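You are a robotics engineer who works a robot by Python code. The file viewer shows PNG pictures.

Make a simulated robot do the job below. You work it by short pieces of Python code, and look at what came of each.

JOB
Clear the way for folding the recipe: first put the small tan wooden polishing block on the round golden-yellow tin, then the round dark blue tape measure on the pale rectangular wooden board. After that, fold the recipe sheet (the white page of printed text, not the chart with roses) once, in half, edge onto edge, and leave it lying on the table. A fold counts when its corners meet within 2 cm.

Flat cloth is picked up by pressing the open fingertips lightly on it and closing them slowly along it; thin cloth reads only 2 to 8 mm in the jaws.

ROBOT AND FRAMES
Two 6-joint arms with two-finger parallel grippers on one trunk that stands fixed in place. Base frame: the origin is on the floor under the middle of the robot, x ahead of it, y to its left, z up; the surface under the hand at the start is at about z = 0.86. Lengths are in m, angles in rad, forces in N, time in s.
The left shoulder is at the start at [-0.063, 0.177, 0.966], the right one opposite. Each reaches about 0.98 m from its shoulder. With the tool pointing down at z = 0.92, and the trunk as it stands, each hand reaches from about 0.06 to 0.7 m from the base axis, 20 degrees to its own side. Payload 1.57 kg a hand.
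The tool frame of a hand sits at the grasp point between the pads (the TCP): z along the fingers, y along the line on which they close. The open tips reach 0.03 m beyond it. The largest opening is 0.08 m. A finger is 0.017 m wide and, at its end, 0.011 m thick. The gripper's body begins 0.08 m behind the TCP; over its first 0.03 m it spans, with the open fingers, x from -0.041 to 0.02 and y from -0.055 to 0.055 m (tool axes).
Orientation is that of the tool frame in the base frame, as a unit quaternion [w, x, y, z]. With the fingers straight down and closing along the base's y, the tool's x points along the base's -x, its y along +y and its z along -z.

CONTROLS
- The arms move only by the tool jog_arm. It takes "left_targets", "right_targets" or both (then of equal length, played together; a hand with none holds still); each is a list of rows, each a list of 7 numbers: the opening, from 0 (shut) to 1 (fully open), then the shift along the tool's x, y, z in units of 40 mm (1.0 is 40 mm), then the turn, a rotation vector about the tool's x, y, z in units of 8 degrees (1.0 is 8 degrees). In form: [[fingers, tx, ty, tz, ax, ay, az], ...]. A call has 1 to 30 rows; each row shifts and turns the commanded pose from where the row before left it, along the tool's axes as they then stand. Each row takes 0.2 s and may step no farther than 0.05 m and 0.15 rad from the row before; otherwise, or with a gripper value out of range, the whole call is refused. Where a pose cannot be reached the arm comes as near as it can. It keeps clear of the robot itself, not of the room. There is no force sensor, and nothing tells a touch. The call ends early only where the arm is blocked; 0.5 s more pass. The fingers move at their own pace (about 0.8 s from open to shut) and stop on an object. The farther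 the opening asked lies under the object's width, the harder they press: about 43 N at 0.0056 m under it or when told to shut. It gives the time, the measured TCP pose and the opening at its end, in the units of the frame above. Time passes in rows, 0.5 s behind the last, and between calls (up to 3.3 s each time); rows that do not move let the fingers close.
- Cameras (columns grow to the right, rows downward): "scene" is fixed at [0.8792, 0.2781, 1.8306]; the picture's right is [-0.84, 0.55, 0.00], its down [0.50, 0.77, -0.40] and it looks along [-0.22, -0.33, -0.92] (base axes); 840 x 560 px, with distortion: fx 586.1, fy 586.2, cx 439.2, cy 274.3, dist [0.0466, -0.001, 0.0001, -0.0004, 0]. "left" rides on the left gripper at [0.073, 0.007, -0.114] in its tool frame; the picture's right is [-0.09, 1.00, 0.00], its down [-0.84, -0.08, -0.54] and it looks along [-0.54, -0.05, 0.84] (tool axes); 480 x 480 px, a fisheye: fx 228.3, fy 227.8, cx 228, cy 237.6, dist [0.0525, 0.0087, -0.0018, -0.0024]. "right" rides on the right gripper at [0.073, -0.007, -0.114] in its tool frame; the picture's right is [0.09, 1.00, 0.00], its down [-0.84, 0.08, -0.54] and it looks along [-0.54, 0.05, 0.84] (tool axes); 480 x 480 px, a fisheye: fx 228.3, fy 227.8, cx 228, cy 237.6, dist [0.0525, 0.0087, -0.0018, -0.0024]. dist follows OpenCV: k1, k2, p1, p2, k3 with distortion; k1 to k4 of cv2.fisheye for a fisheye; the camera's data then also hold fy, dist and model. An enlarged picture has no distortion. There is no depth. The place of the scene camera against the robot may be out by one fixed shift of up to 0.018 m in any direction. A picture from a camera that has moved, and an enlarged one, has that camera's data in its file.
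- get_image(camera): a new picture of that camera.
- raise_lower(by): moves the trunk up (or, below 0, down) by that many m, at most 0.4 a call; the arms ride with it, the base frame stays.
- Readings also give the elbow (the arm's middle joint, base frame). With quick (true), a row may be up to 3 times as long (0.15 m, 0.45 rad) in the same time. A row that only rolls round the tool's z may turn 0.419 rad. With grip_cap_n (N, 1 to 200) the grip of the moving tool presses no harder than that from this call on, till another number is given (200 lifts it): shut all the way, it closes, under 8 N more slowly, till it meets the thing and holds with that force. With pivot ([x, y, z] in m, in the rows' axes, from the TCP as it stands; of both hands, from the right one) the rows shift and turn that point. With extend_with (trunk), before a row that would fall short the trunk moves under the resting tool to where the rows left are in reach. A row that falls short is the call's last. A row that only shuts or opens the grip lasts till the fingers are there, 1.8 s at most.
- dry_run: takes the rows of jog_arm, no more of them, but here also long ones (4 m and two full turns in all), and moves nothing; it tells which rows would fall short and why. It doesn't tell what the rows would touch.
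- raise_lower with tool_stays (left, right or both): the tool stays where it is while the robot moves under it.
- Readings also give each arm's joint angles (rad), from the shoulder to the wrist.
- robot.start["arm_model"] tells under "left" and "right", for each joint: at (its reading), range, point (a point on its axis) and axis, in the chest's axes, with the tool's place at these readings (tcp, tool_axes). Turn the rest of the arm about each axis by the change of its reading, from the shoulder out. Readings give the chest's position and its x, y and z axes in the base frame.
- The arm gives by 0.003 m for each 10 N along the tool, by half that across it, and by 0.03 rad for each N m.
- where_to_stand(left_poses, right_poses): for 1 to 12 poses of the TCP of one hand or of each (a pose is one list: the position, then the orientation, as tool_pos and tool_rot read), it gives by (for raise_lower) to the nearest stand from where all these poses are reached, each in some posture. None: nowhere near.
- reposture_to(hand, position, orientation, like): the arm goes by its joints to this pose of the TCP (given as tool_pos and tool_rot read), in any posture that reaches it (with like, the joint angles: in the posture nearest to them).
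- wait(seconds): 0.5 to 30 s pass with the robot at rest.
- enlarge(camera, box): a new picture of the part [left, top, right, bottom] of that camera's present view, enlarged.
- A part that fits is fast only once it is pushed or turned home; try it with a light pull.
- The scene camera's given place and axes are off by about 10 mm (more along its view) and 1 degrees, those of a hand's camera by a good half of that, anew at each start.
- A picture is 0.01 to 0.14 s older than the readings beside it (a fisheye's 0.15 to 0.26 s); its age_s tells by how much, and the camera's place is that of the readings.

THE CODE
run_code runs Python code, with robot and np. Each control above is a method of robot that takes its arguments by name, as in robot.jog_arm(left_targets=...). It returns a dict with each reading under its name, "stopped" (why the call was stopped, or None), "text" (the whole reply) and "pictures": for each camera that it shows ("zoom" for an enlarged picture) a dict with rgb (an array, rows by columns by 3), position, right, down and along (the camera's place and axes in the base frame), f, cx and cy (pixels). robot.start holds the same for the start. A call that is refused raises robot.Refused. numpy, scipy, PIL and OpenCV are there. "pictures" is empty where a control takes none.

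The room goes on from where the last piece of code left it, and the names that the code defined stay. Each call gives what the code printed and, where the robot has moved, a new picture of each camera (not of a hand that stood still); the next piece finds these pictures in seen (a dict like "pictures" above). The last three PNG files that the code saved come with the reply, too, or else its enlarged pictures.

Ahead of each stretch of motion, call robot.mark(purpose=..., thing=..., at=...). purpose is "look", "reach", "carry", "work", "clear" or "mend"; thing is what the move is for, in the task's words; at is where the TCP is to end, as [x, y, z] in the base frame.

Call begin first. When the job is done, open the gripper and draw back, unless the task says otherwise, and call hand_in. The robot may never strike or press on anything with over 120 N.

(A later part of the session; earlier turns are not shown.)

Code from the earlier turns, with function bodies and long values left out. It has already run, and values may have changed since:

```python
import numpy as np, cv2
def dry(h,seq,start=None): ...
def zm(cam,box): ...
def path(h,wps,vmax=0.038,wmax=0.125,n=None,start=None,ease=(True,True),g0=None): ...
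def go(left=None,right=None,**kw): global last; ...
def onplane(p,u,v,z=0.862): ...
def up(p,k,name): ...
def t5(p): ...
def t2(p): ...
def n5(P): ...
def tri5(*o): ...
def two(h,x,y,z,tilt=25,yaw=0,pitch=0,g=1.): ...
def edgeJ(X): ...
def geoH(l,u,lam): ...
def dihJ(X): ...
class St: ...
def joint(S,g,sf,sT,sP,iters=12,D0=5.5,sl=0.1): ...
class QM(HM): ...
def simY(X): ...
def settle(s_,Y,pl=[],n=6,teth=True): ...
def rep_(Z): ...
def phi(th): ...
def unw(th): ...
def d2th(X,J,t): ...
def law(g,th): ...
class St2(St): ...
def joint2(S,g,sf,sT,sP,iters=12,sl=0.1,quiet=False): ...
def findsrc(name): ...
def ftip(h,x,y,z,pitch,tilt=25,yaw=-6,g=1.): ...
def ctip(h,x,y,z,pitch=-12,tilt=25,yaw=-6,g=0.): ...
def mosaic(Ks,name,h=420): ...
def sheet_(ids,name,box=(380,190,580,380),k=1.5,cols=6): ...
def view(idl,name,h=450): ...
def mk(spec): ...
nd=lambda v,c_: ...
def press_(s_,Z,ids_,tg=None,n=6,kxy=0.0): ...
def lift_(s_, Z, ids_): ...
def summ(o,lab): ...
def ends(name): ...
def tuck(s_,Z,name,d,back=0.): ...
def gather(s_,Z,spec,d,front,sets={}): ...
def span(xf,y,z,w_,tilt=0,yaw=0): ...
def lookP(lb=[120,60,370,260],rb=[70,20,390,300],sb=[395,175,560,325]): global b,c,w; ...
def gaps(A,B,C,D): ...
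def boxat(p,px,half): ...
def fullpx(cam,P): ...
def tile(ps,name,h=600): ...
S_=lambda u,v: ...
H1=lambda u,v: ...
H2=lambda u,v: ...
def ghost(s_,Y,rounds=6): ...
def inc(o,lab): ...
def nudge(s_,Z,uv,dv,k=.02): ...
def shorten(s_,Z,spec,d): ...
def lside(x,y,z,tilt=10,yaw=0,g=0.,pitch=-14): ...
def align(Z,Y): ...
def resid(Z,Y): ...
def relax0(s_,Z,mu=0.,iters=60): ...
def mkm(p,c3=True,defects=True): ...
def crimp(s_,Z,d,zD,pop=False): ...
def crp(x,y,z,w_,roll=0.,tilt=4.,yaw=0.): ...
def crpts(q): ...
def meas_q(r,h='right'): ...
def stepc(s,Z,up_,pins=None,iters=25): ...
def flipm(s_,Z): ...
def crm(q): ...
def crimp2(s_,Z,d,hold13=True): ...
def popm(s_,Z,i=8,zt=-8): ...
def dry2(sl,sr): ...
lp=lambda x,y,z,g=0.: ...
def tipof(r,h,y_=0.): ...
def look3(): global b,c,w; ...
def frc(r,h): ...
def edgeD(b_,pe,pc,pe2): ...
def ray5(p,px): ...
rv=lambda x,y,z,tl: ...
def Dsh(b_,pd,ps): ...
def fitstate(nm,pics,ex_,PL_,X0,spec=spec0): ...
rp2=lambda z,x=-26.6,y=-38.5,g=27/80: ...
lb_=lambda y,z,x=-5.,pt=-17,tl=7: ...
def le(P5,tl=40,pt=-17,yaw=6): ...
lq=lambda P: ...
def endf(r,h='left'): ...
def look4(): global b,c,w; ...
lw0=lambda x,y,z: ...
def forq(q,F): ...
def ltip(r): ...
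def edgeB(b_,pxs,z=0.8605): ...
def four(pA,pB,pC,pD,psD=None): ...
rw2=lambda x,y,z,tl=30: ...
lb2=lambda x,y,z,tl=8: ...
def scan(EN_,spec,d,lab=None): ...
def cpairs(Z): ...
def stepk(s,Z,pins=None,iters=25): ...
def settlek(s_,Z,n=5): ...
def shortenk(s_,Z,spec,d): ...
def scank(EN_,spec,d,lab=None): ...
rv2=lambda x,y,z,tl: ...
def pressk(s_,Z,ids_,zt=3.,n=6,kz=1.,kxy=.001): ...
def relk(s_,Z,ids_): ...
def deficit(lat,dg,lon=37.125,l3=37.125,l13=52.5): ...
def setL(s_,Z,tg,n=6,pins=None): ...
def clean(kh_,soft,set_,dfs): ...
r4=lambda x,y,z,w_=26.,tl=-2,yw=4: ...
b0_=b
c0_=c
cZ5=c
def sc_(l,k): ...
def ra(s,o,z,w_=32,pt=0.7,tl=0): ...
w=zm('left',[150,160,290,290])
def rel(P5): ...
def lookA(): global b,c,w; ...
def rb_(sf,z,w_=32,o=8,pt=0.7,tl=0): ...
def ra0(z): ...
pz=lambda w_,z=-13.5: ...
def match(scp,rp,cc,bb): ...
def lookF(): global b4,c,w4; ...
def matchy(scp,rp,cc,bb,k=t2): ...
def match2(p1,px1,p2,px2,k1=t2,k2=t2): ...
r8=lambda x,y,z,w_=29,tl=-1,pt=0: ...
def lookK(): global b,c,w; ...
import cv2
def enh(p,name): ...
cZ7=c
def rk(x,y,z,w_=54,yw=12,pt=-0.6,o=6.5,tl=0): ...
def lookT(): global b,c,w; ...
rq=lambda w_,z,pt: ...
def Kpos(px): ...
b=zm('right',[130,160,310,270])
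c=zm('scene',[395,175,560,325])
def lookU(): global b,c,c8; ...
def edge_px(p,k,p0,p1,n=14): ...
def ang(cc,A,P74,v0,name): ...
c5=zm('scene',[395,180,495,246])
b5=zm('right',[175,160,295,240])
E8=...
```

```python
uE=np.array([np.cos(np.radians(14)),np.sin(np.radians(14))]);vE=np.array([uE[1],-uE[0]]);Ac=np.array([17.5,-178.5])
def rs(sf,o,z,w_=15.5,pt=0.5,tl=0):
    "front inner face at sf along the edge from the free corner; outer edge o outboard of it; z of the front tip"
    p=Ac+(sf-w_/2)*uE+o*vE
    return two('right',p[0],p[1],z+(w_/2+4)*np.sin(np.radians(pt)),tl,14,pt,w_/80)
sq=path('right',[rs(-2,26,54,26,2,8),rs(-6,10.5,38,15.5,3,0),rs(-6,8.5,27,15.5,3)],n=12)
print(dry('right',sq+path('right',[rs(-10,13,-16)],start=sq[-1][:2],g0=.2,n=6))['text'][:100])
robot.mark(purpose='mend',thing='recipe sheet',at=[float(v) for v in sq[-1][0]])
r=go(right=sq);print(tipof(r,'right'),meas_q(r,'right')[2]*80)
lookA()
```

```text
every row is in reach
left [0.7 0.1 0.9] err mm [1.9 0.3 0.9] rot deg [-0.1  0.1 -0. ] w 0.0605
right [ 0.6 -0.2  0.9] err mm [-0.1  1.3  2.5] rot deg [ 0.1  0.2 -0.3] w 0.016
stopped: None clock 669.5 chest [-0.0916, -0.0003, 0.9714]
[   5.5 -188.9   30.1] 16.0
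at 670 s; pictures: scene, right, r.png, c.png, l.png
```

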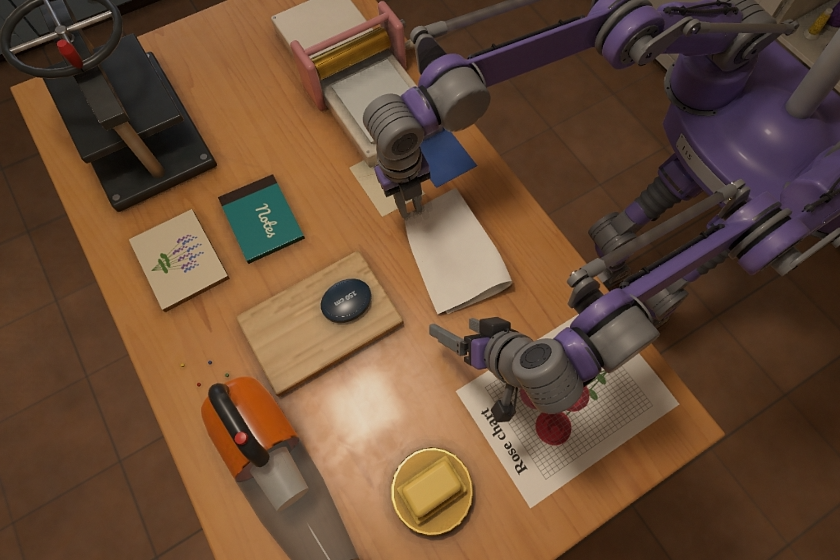

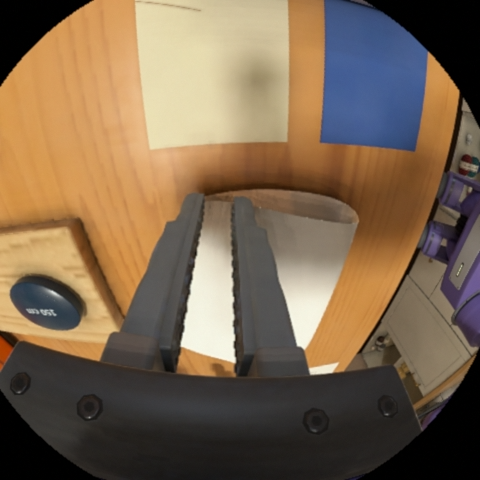

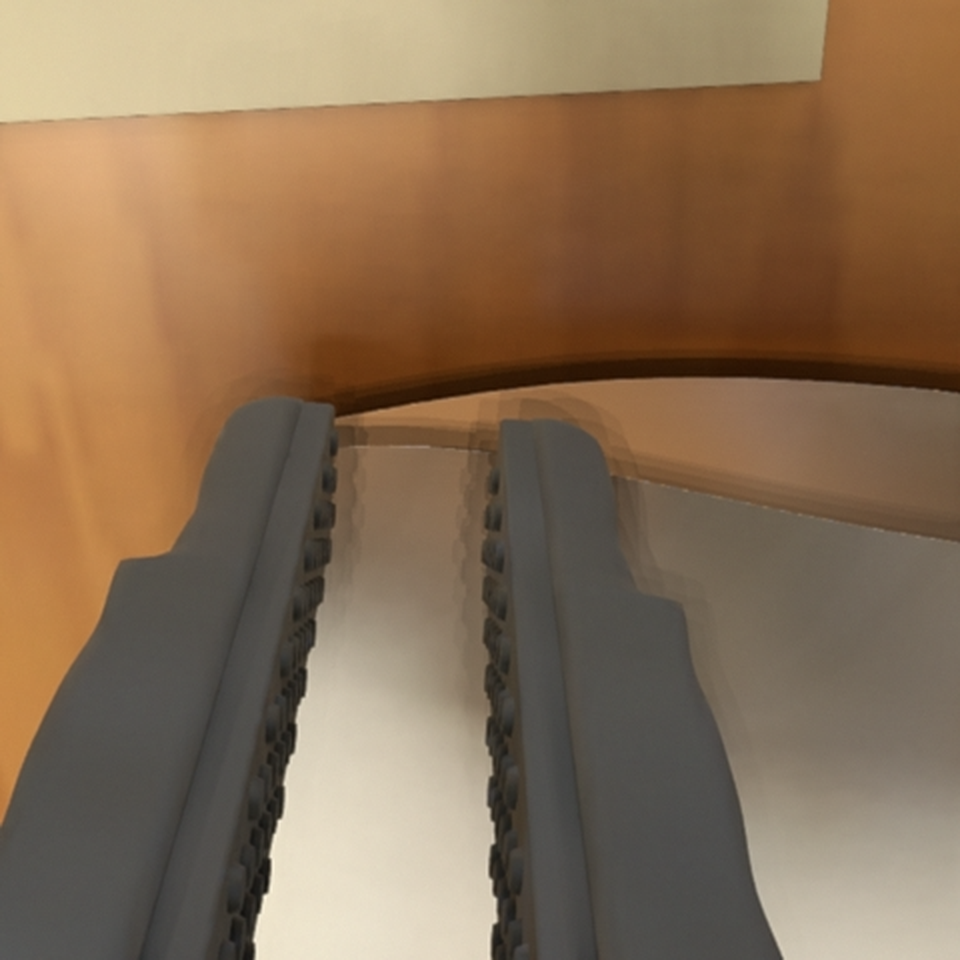

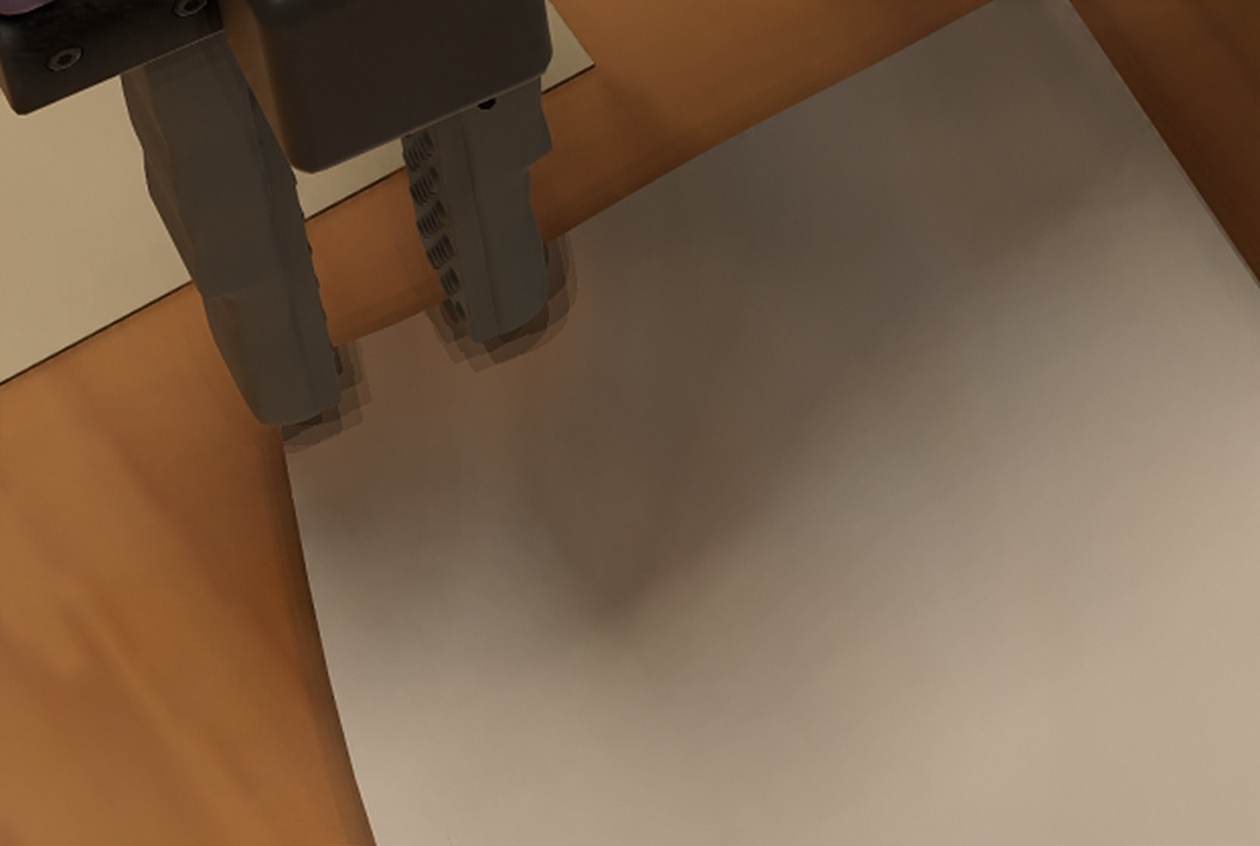

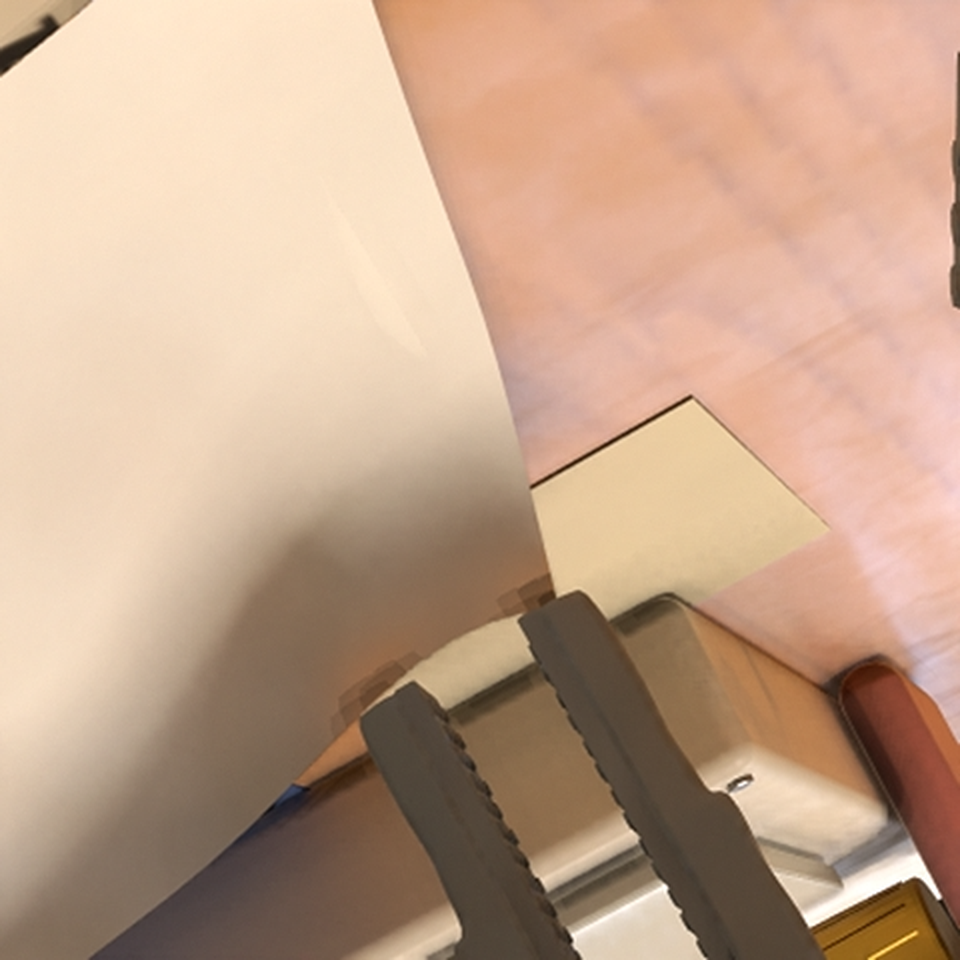

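```python
sq=path('right',[rs(-6.5,10.5,20,15.5,3),rs(-7.5,12.5,10,15.5,2),rs(-8,13,2,15.5,1.2),rs(-8,13,-4,15.5,1)],n=12)
robot.mark(purpose='mend',thing='recipe sheet',at=[float(v) for v in sq[-1][0]])
r=go(right=sq);print(frc(r,'right'),tipof(r,'right'),meas_q(r,'right')[2]*80)
def lookB():
    global b,c,w
    b=zm('right',[150,150,350,290]);up(b,2,'r.png');c=zm('scene',[385,180,540,325]);up(c,1.5,'c.png');w=zm('left',[150,160,290,290]);up(w,2,'l.png')
lookB()
```

```text
left [0.7 0.1 0.9] err mm [1.7 0.4 1.1] rot deg [-0.2  0.1  0. ] w 0.0605
right [ 0.6 -0.2  0.9] err mm [-0.7  1.1  3.8] rot deg [ 0.4  0.4 -0.1] w 0.0162
stopped: None clock 672.2 chest [-0.0919, -0.0001, 0.9714]
[-7.2  4.9 12.7] [   4.1 -194.1   -0. ] 16.2
at 672 s; pictures: scene, right, r.png, c.png, l.png
```

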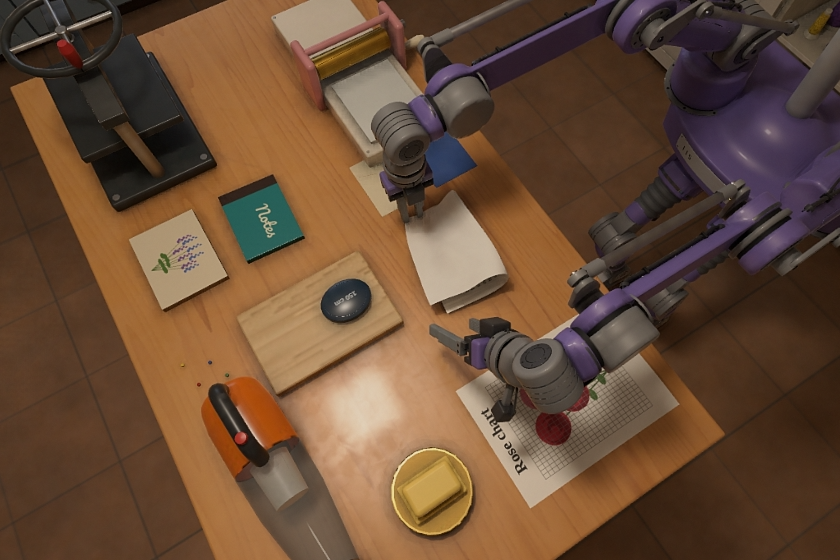

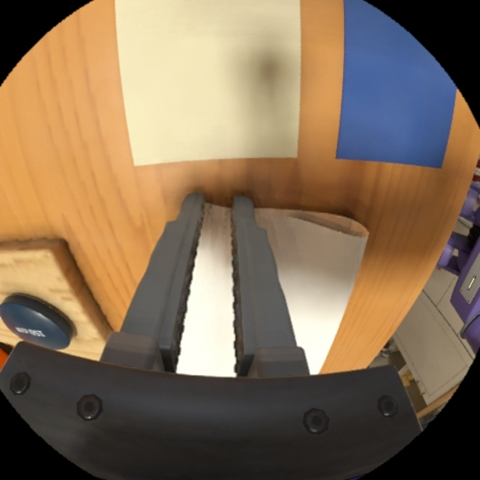

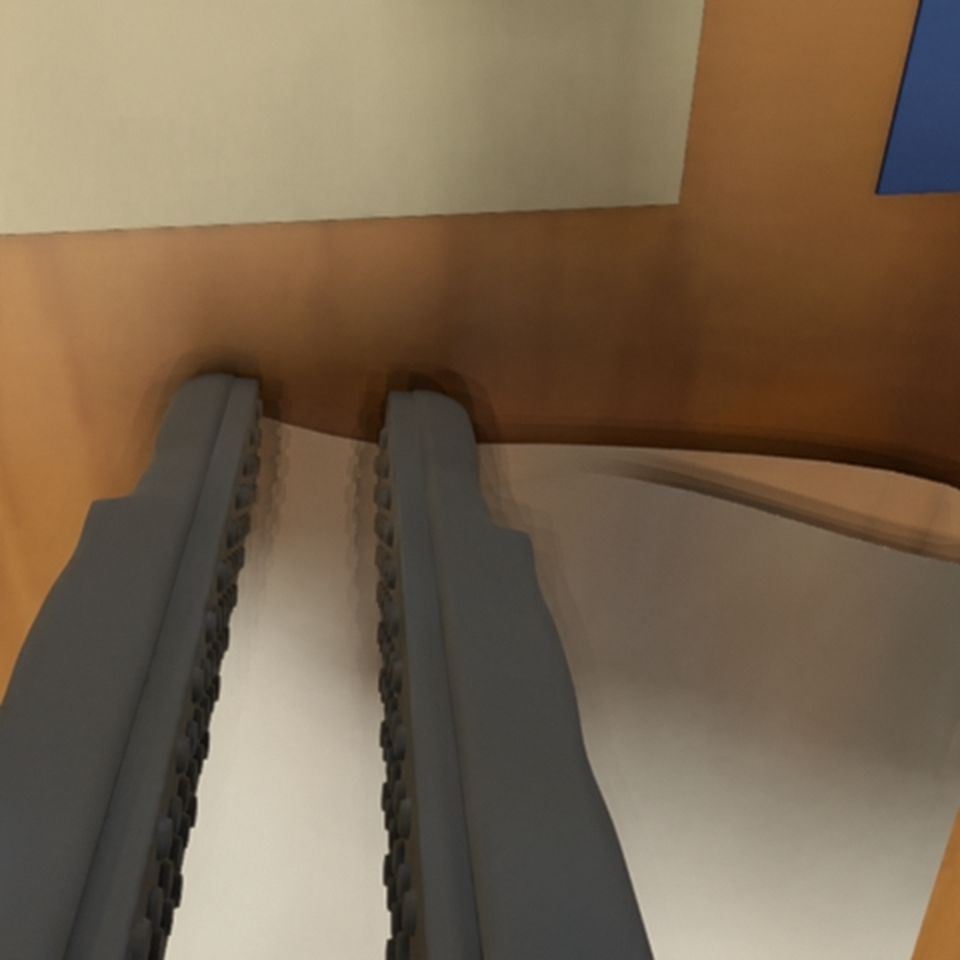

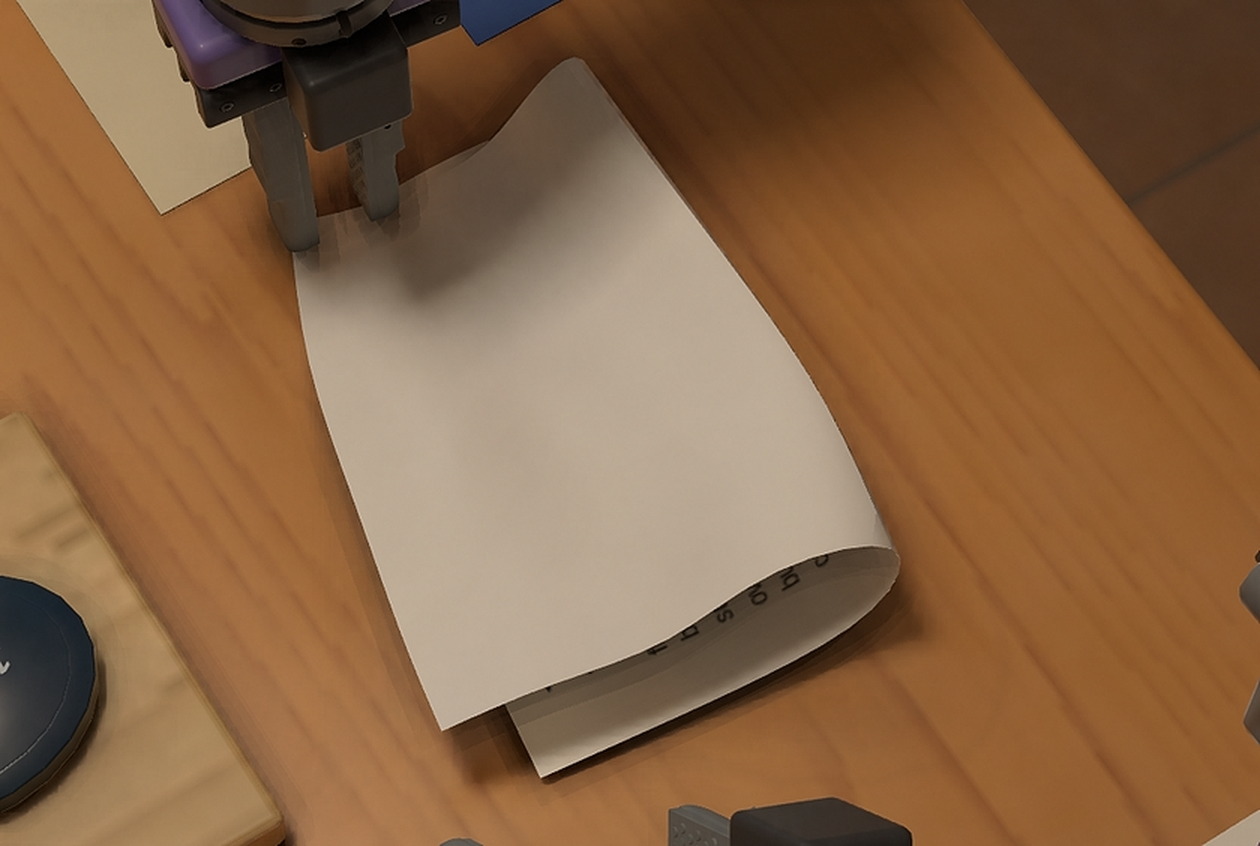

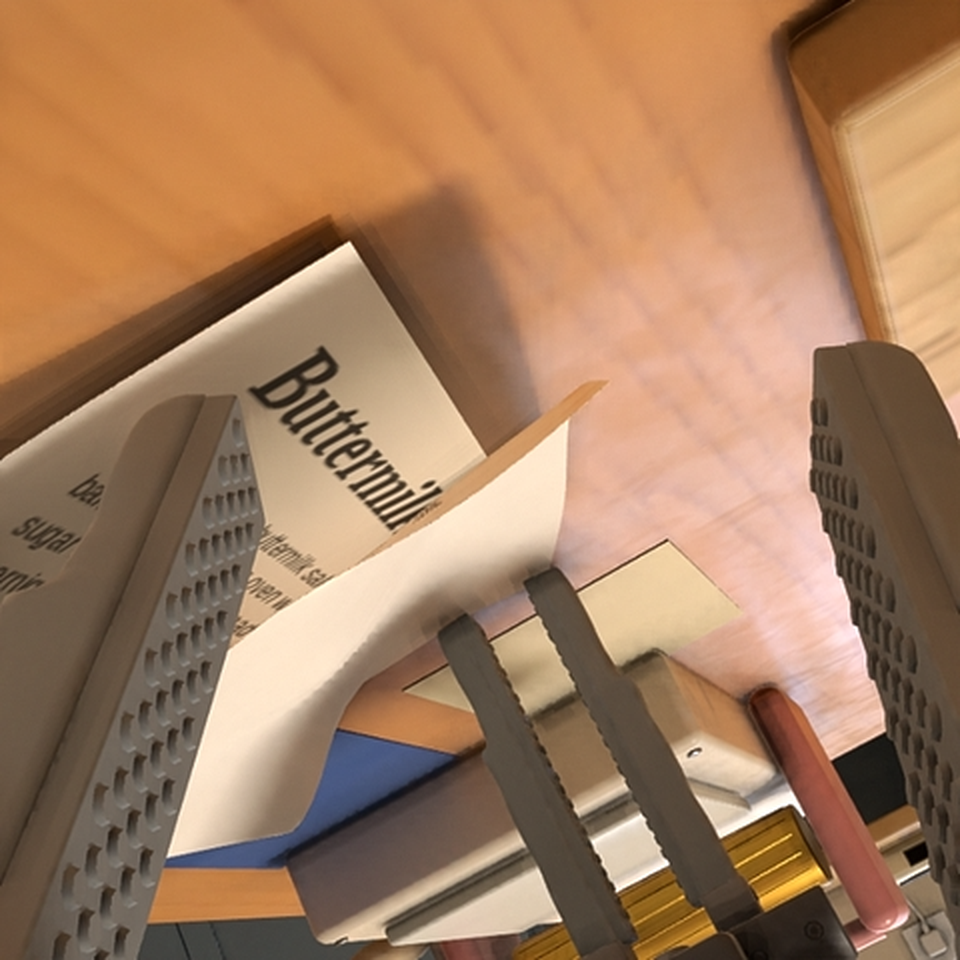

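```python
bS0=b;cS0=c
so=lambda w_,z=-16:rs(-8,13,z,w_,0.9)
sq=[so(15.5,-8),so(15.5,-12),so(15.5,-15),so(15.5),so(19),so(19),so(22.5),so(22.5)]
r=go(right=sq);print(frc(r,'right'),tipof(r,'right'),meas_q(r,'right')[2]*80)
lookB()
```

```text
left [0.7 0.1 0.9] err mm [-1.2  0.8  1.4] rot deg [-0.1 -0.   0.1] w 0.0605
right [ 0.6 -0.2  0.9] err mm [-1.3  0.9 16.1] rot deg [ 0.1 -0.7 -0.1] w 0.0218
stopped: None clock 674.0 chest [-0.0935, -0.0002, 0.9718]
[-11.    2.5  53.6] [   0.8 -195.2    0.3] 21.8
at 674 s; pictures: scene, right, r.png, c.png, l.png
```

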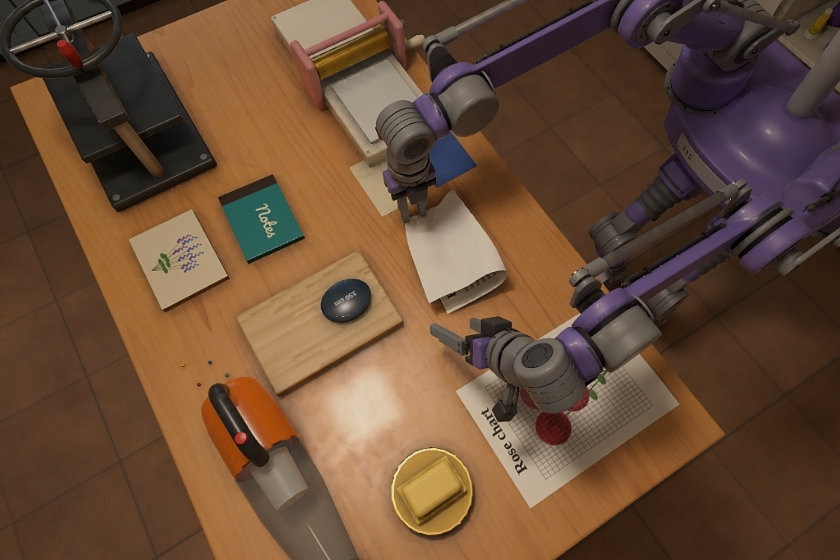

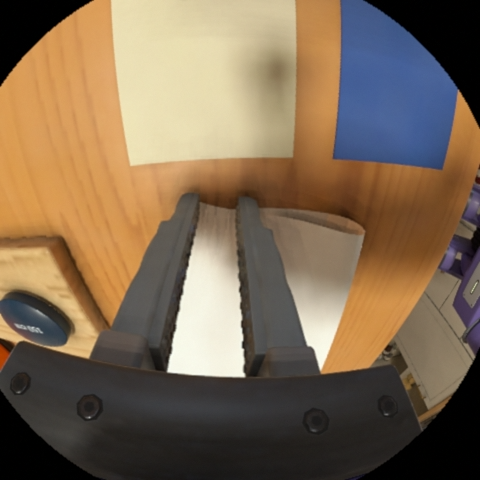

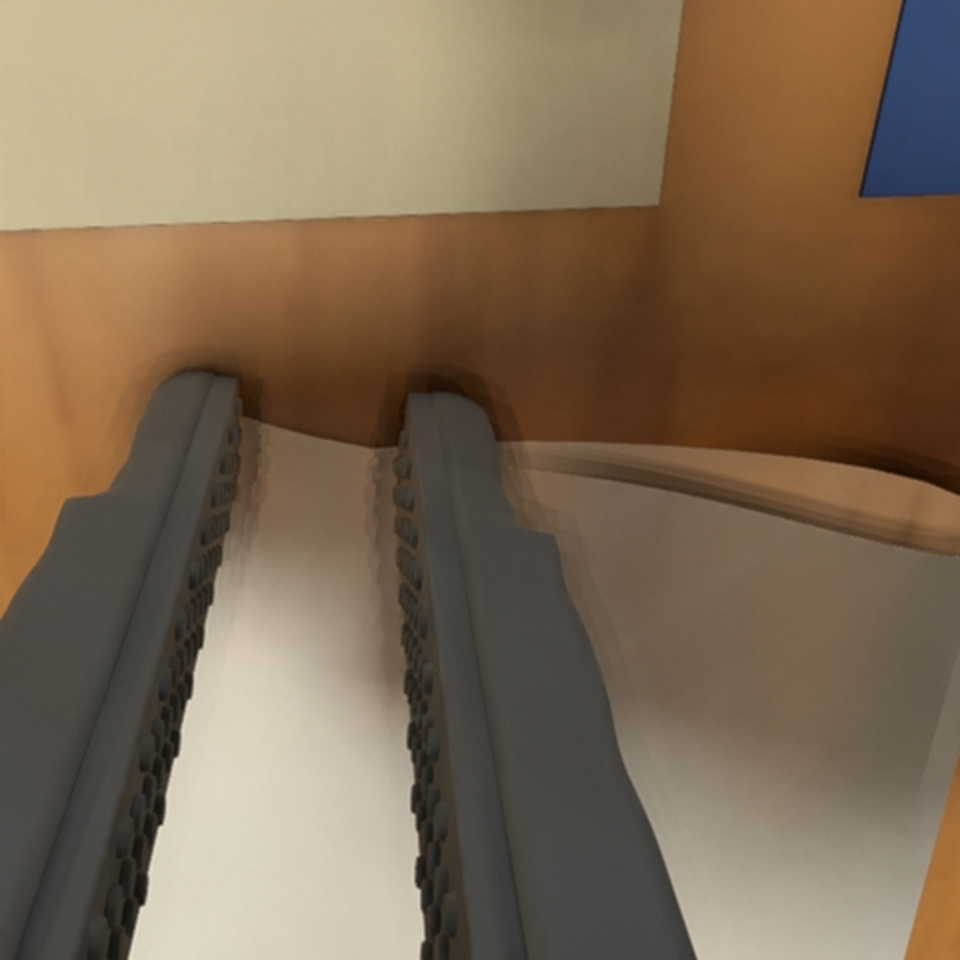

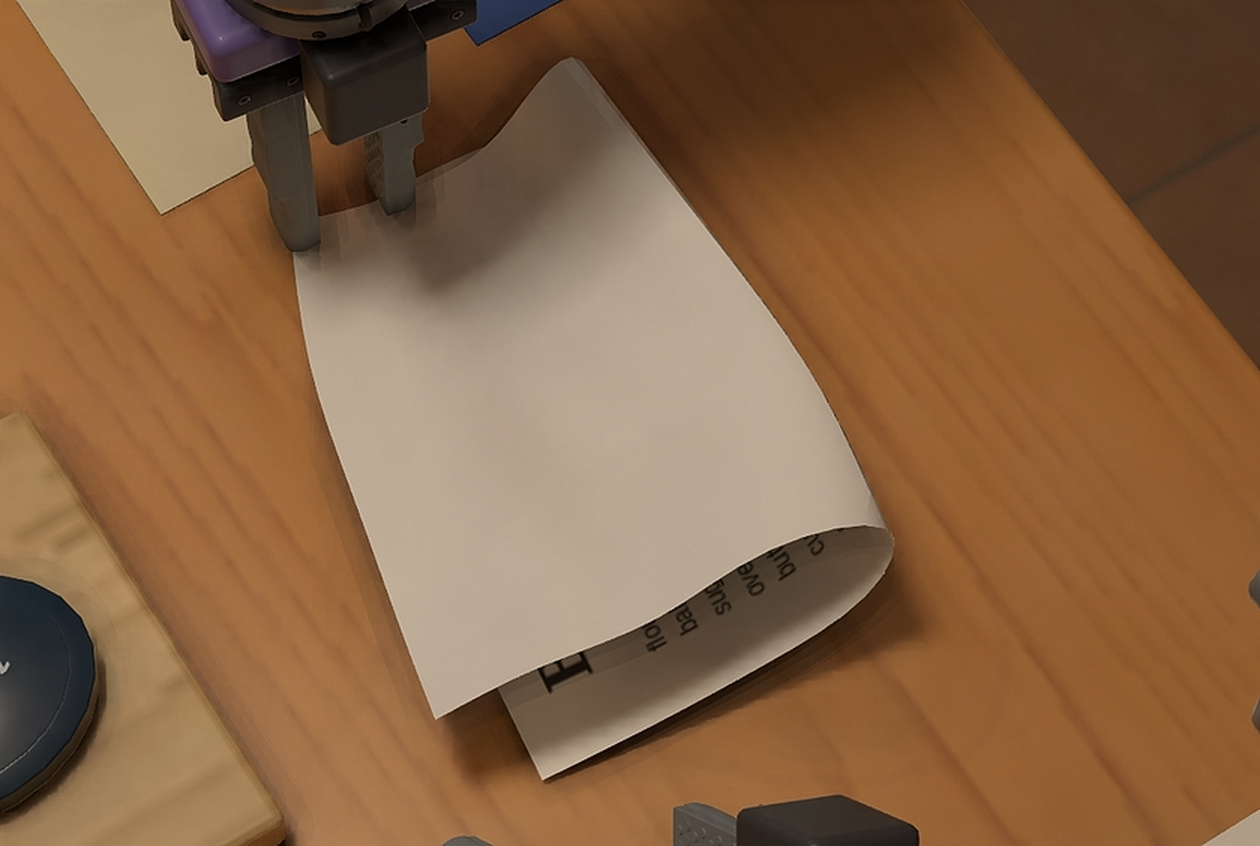

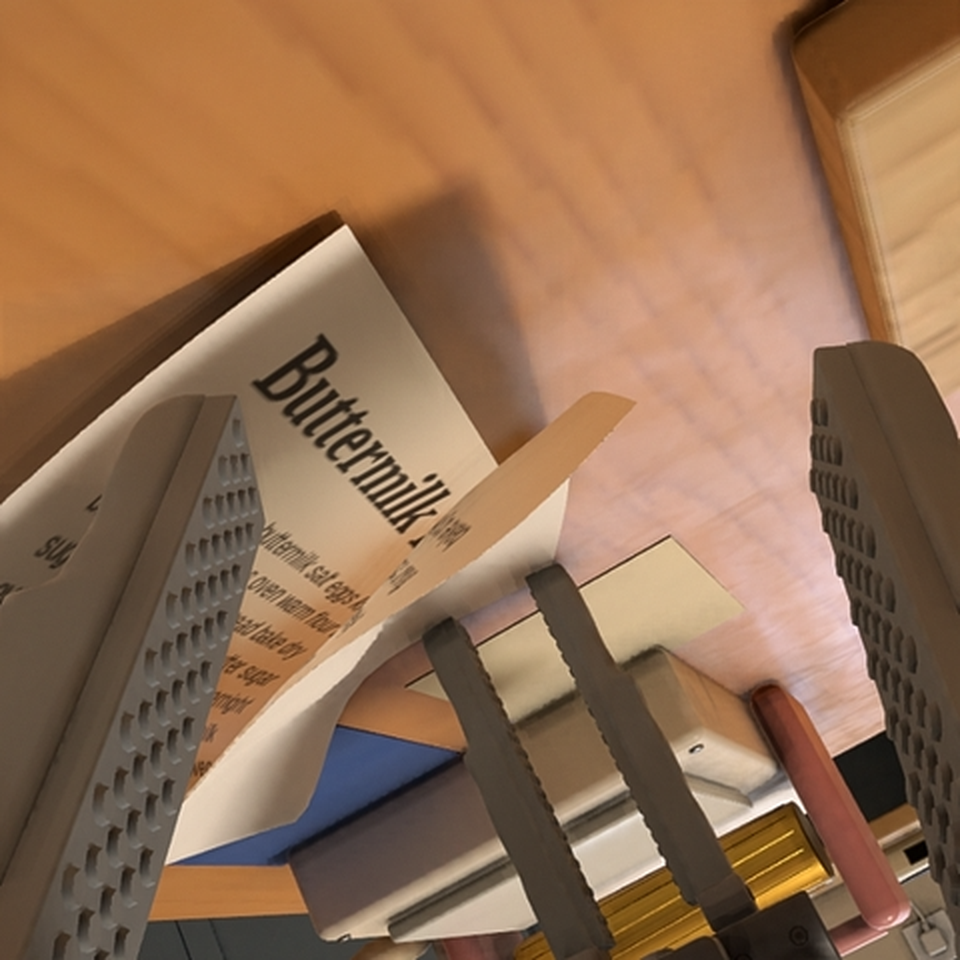

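```python
bS1=b;cS1=c
so=lambda w_,z=-16,pt=-0.6:rs(-8,13,z,w_,pt)
sq=[so(22.5,-16,0.2),so(22.5),so(22.5),so(26),so(26),so(29.5),so(29.5)]
r=go(right=sq);print(frc(r,'right'),tipof(r,'right'),meas_q(r,'right')[2]*80)
lookB()
```

```text
left [0.7 0.1 0.9] err mm [-1.2  0.9  1.5] rot deg [-0.1 -0.   0.1] w 0.0605
right [ 0.6 -0.2  0.9] err mm [-1.2  1.7 16.3] rot deg [ 0.5  0.3 -0.3] w 0.0282
stopped: None clock 675.9 chest [-0.0934, -0.0002, 0.9718]
[-11.2   7.8  54.3] [  -3.5 -195.3    0. ] 28.2
at 676 s; pictures: scene, right, r.png, c.png, l.png
```

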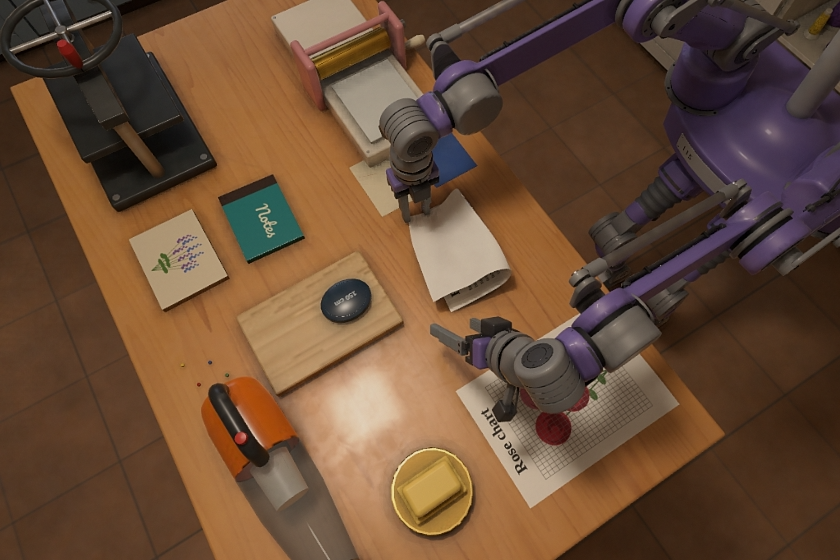

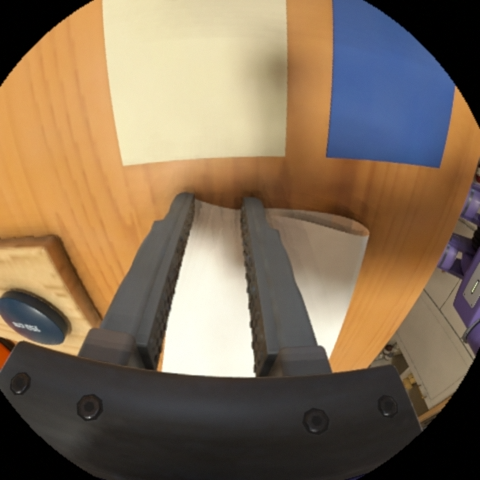

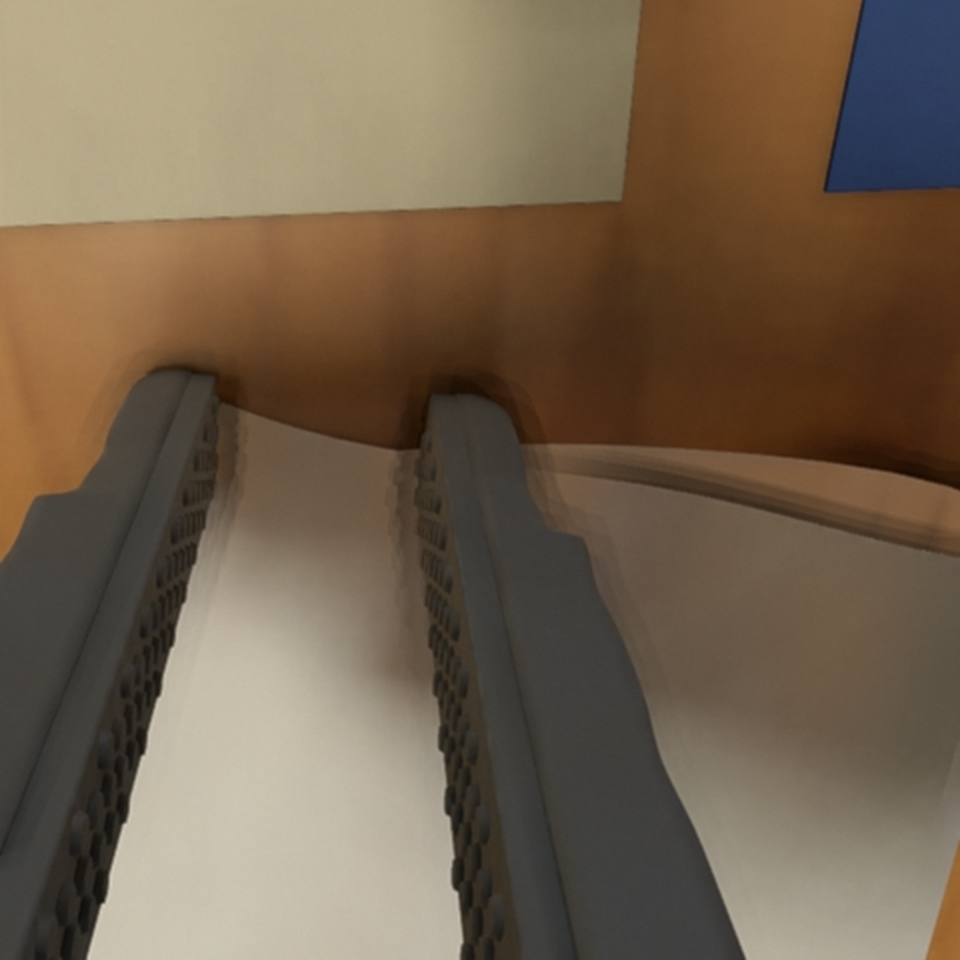

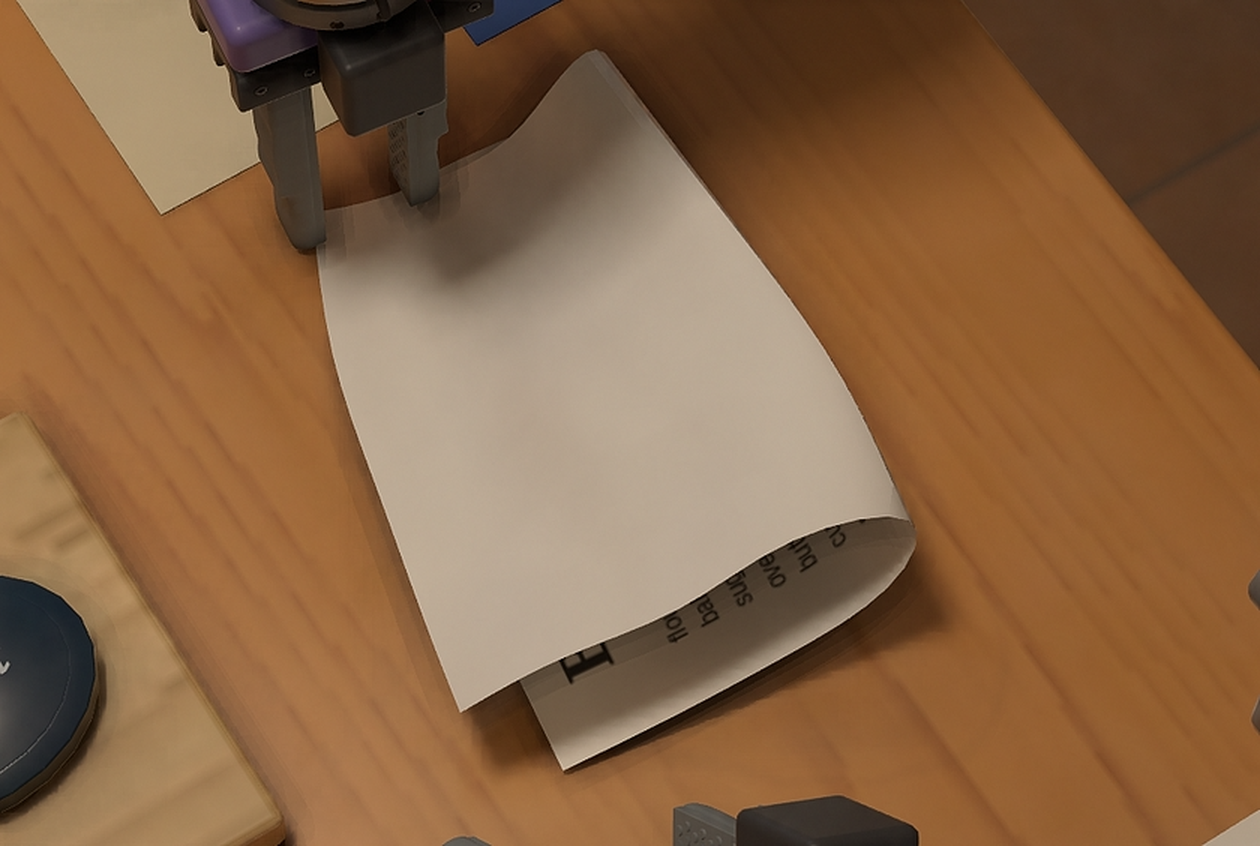

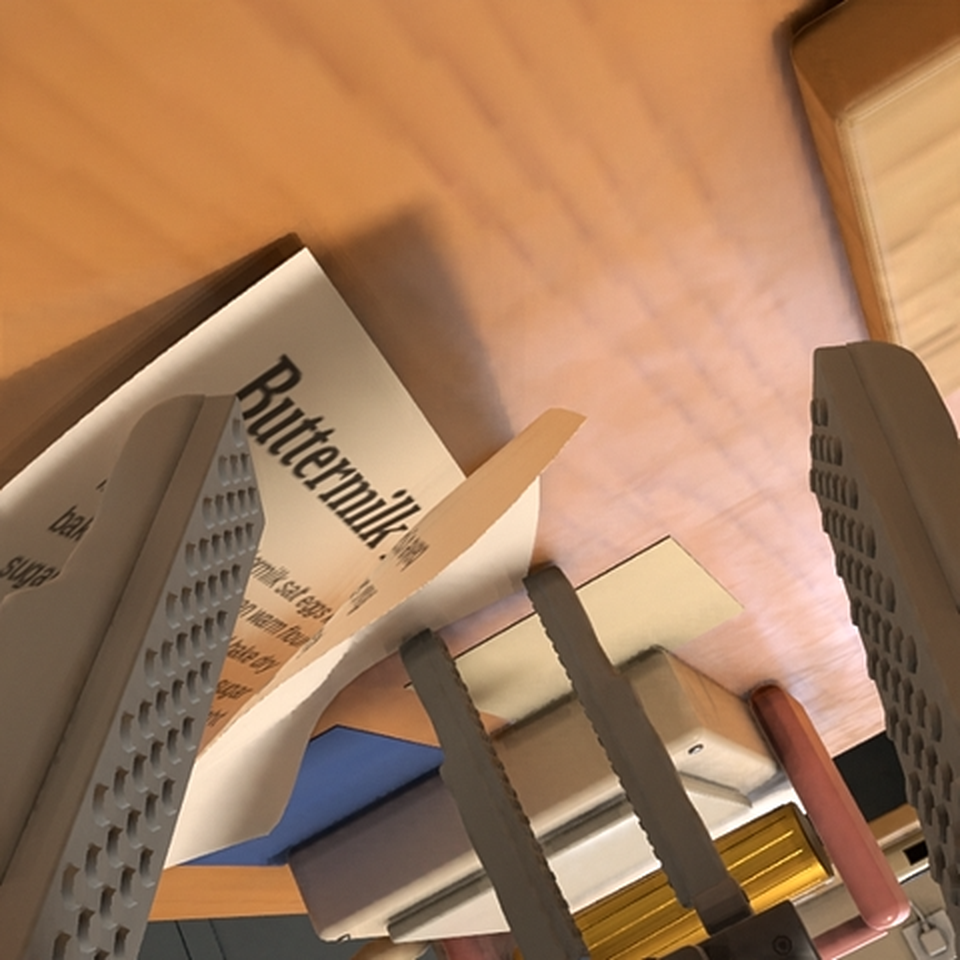

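```python
bS2=b;cS2=c
s2=lambda sf,w_,z,pt,tl=-3:rs(sf,13,z,w_,pt,tl)
sq=[s2(-8,29.5,-11,-1.2,-1),s2(-8,29.5,-6,-2,-2),s2(-8,29.5,-3,-2.6),s2(-11.2,26.3,-3,-2.6),s2(-14.5,23,-3,-2.6),s2(-14.5,23,-3,-2.6),s2(-14.5,23,-3,-2.6),s2(-14.5,23,-5,-1.5),s2(-14.5,23,-9,-0.8),s2(-14.5,23,-13,-0.6),s2(-14.5,23,-16.5,-0.6)]
print(dry('right',sq)['text'][:100])
robot.mark(purpose='mend',thing='recipe sheet',at=[float(v) for v in sq[-1][0]])
r=go(right=sq);print(frc(r,'right'),tipof(r,'right'),meas_q(r,'right')[2]*80)
lookB()
```

```text
every row is in reach
left [0.7 0.1 0.9] err mm [-1.3  0.9  1.8] rot deg [-0.1 -0.1  0. ] w 0.0605
right [ 0.6 -0.2  0.9] err mm [-2.6  1.4 19. ] rot deg [ 0.5  0.1 -0.3] w 0.0223
stopped: None clock 678.3 chest [-0.0936, -0.0001, 0.972]
[-18.   -0.8  63.4] [  -7.7 -196.9    2.3] 22.3
at 678 s; pictures: scene, right, r.png, c.png, l.png
```

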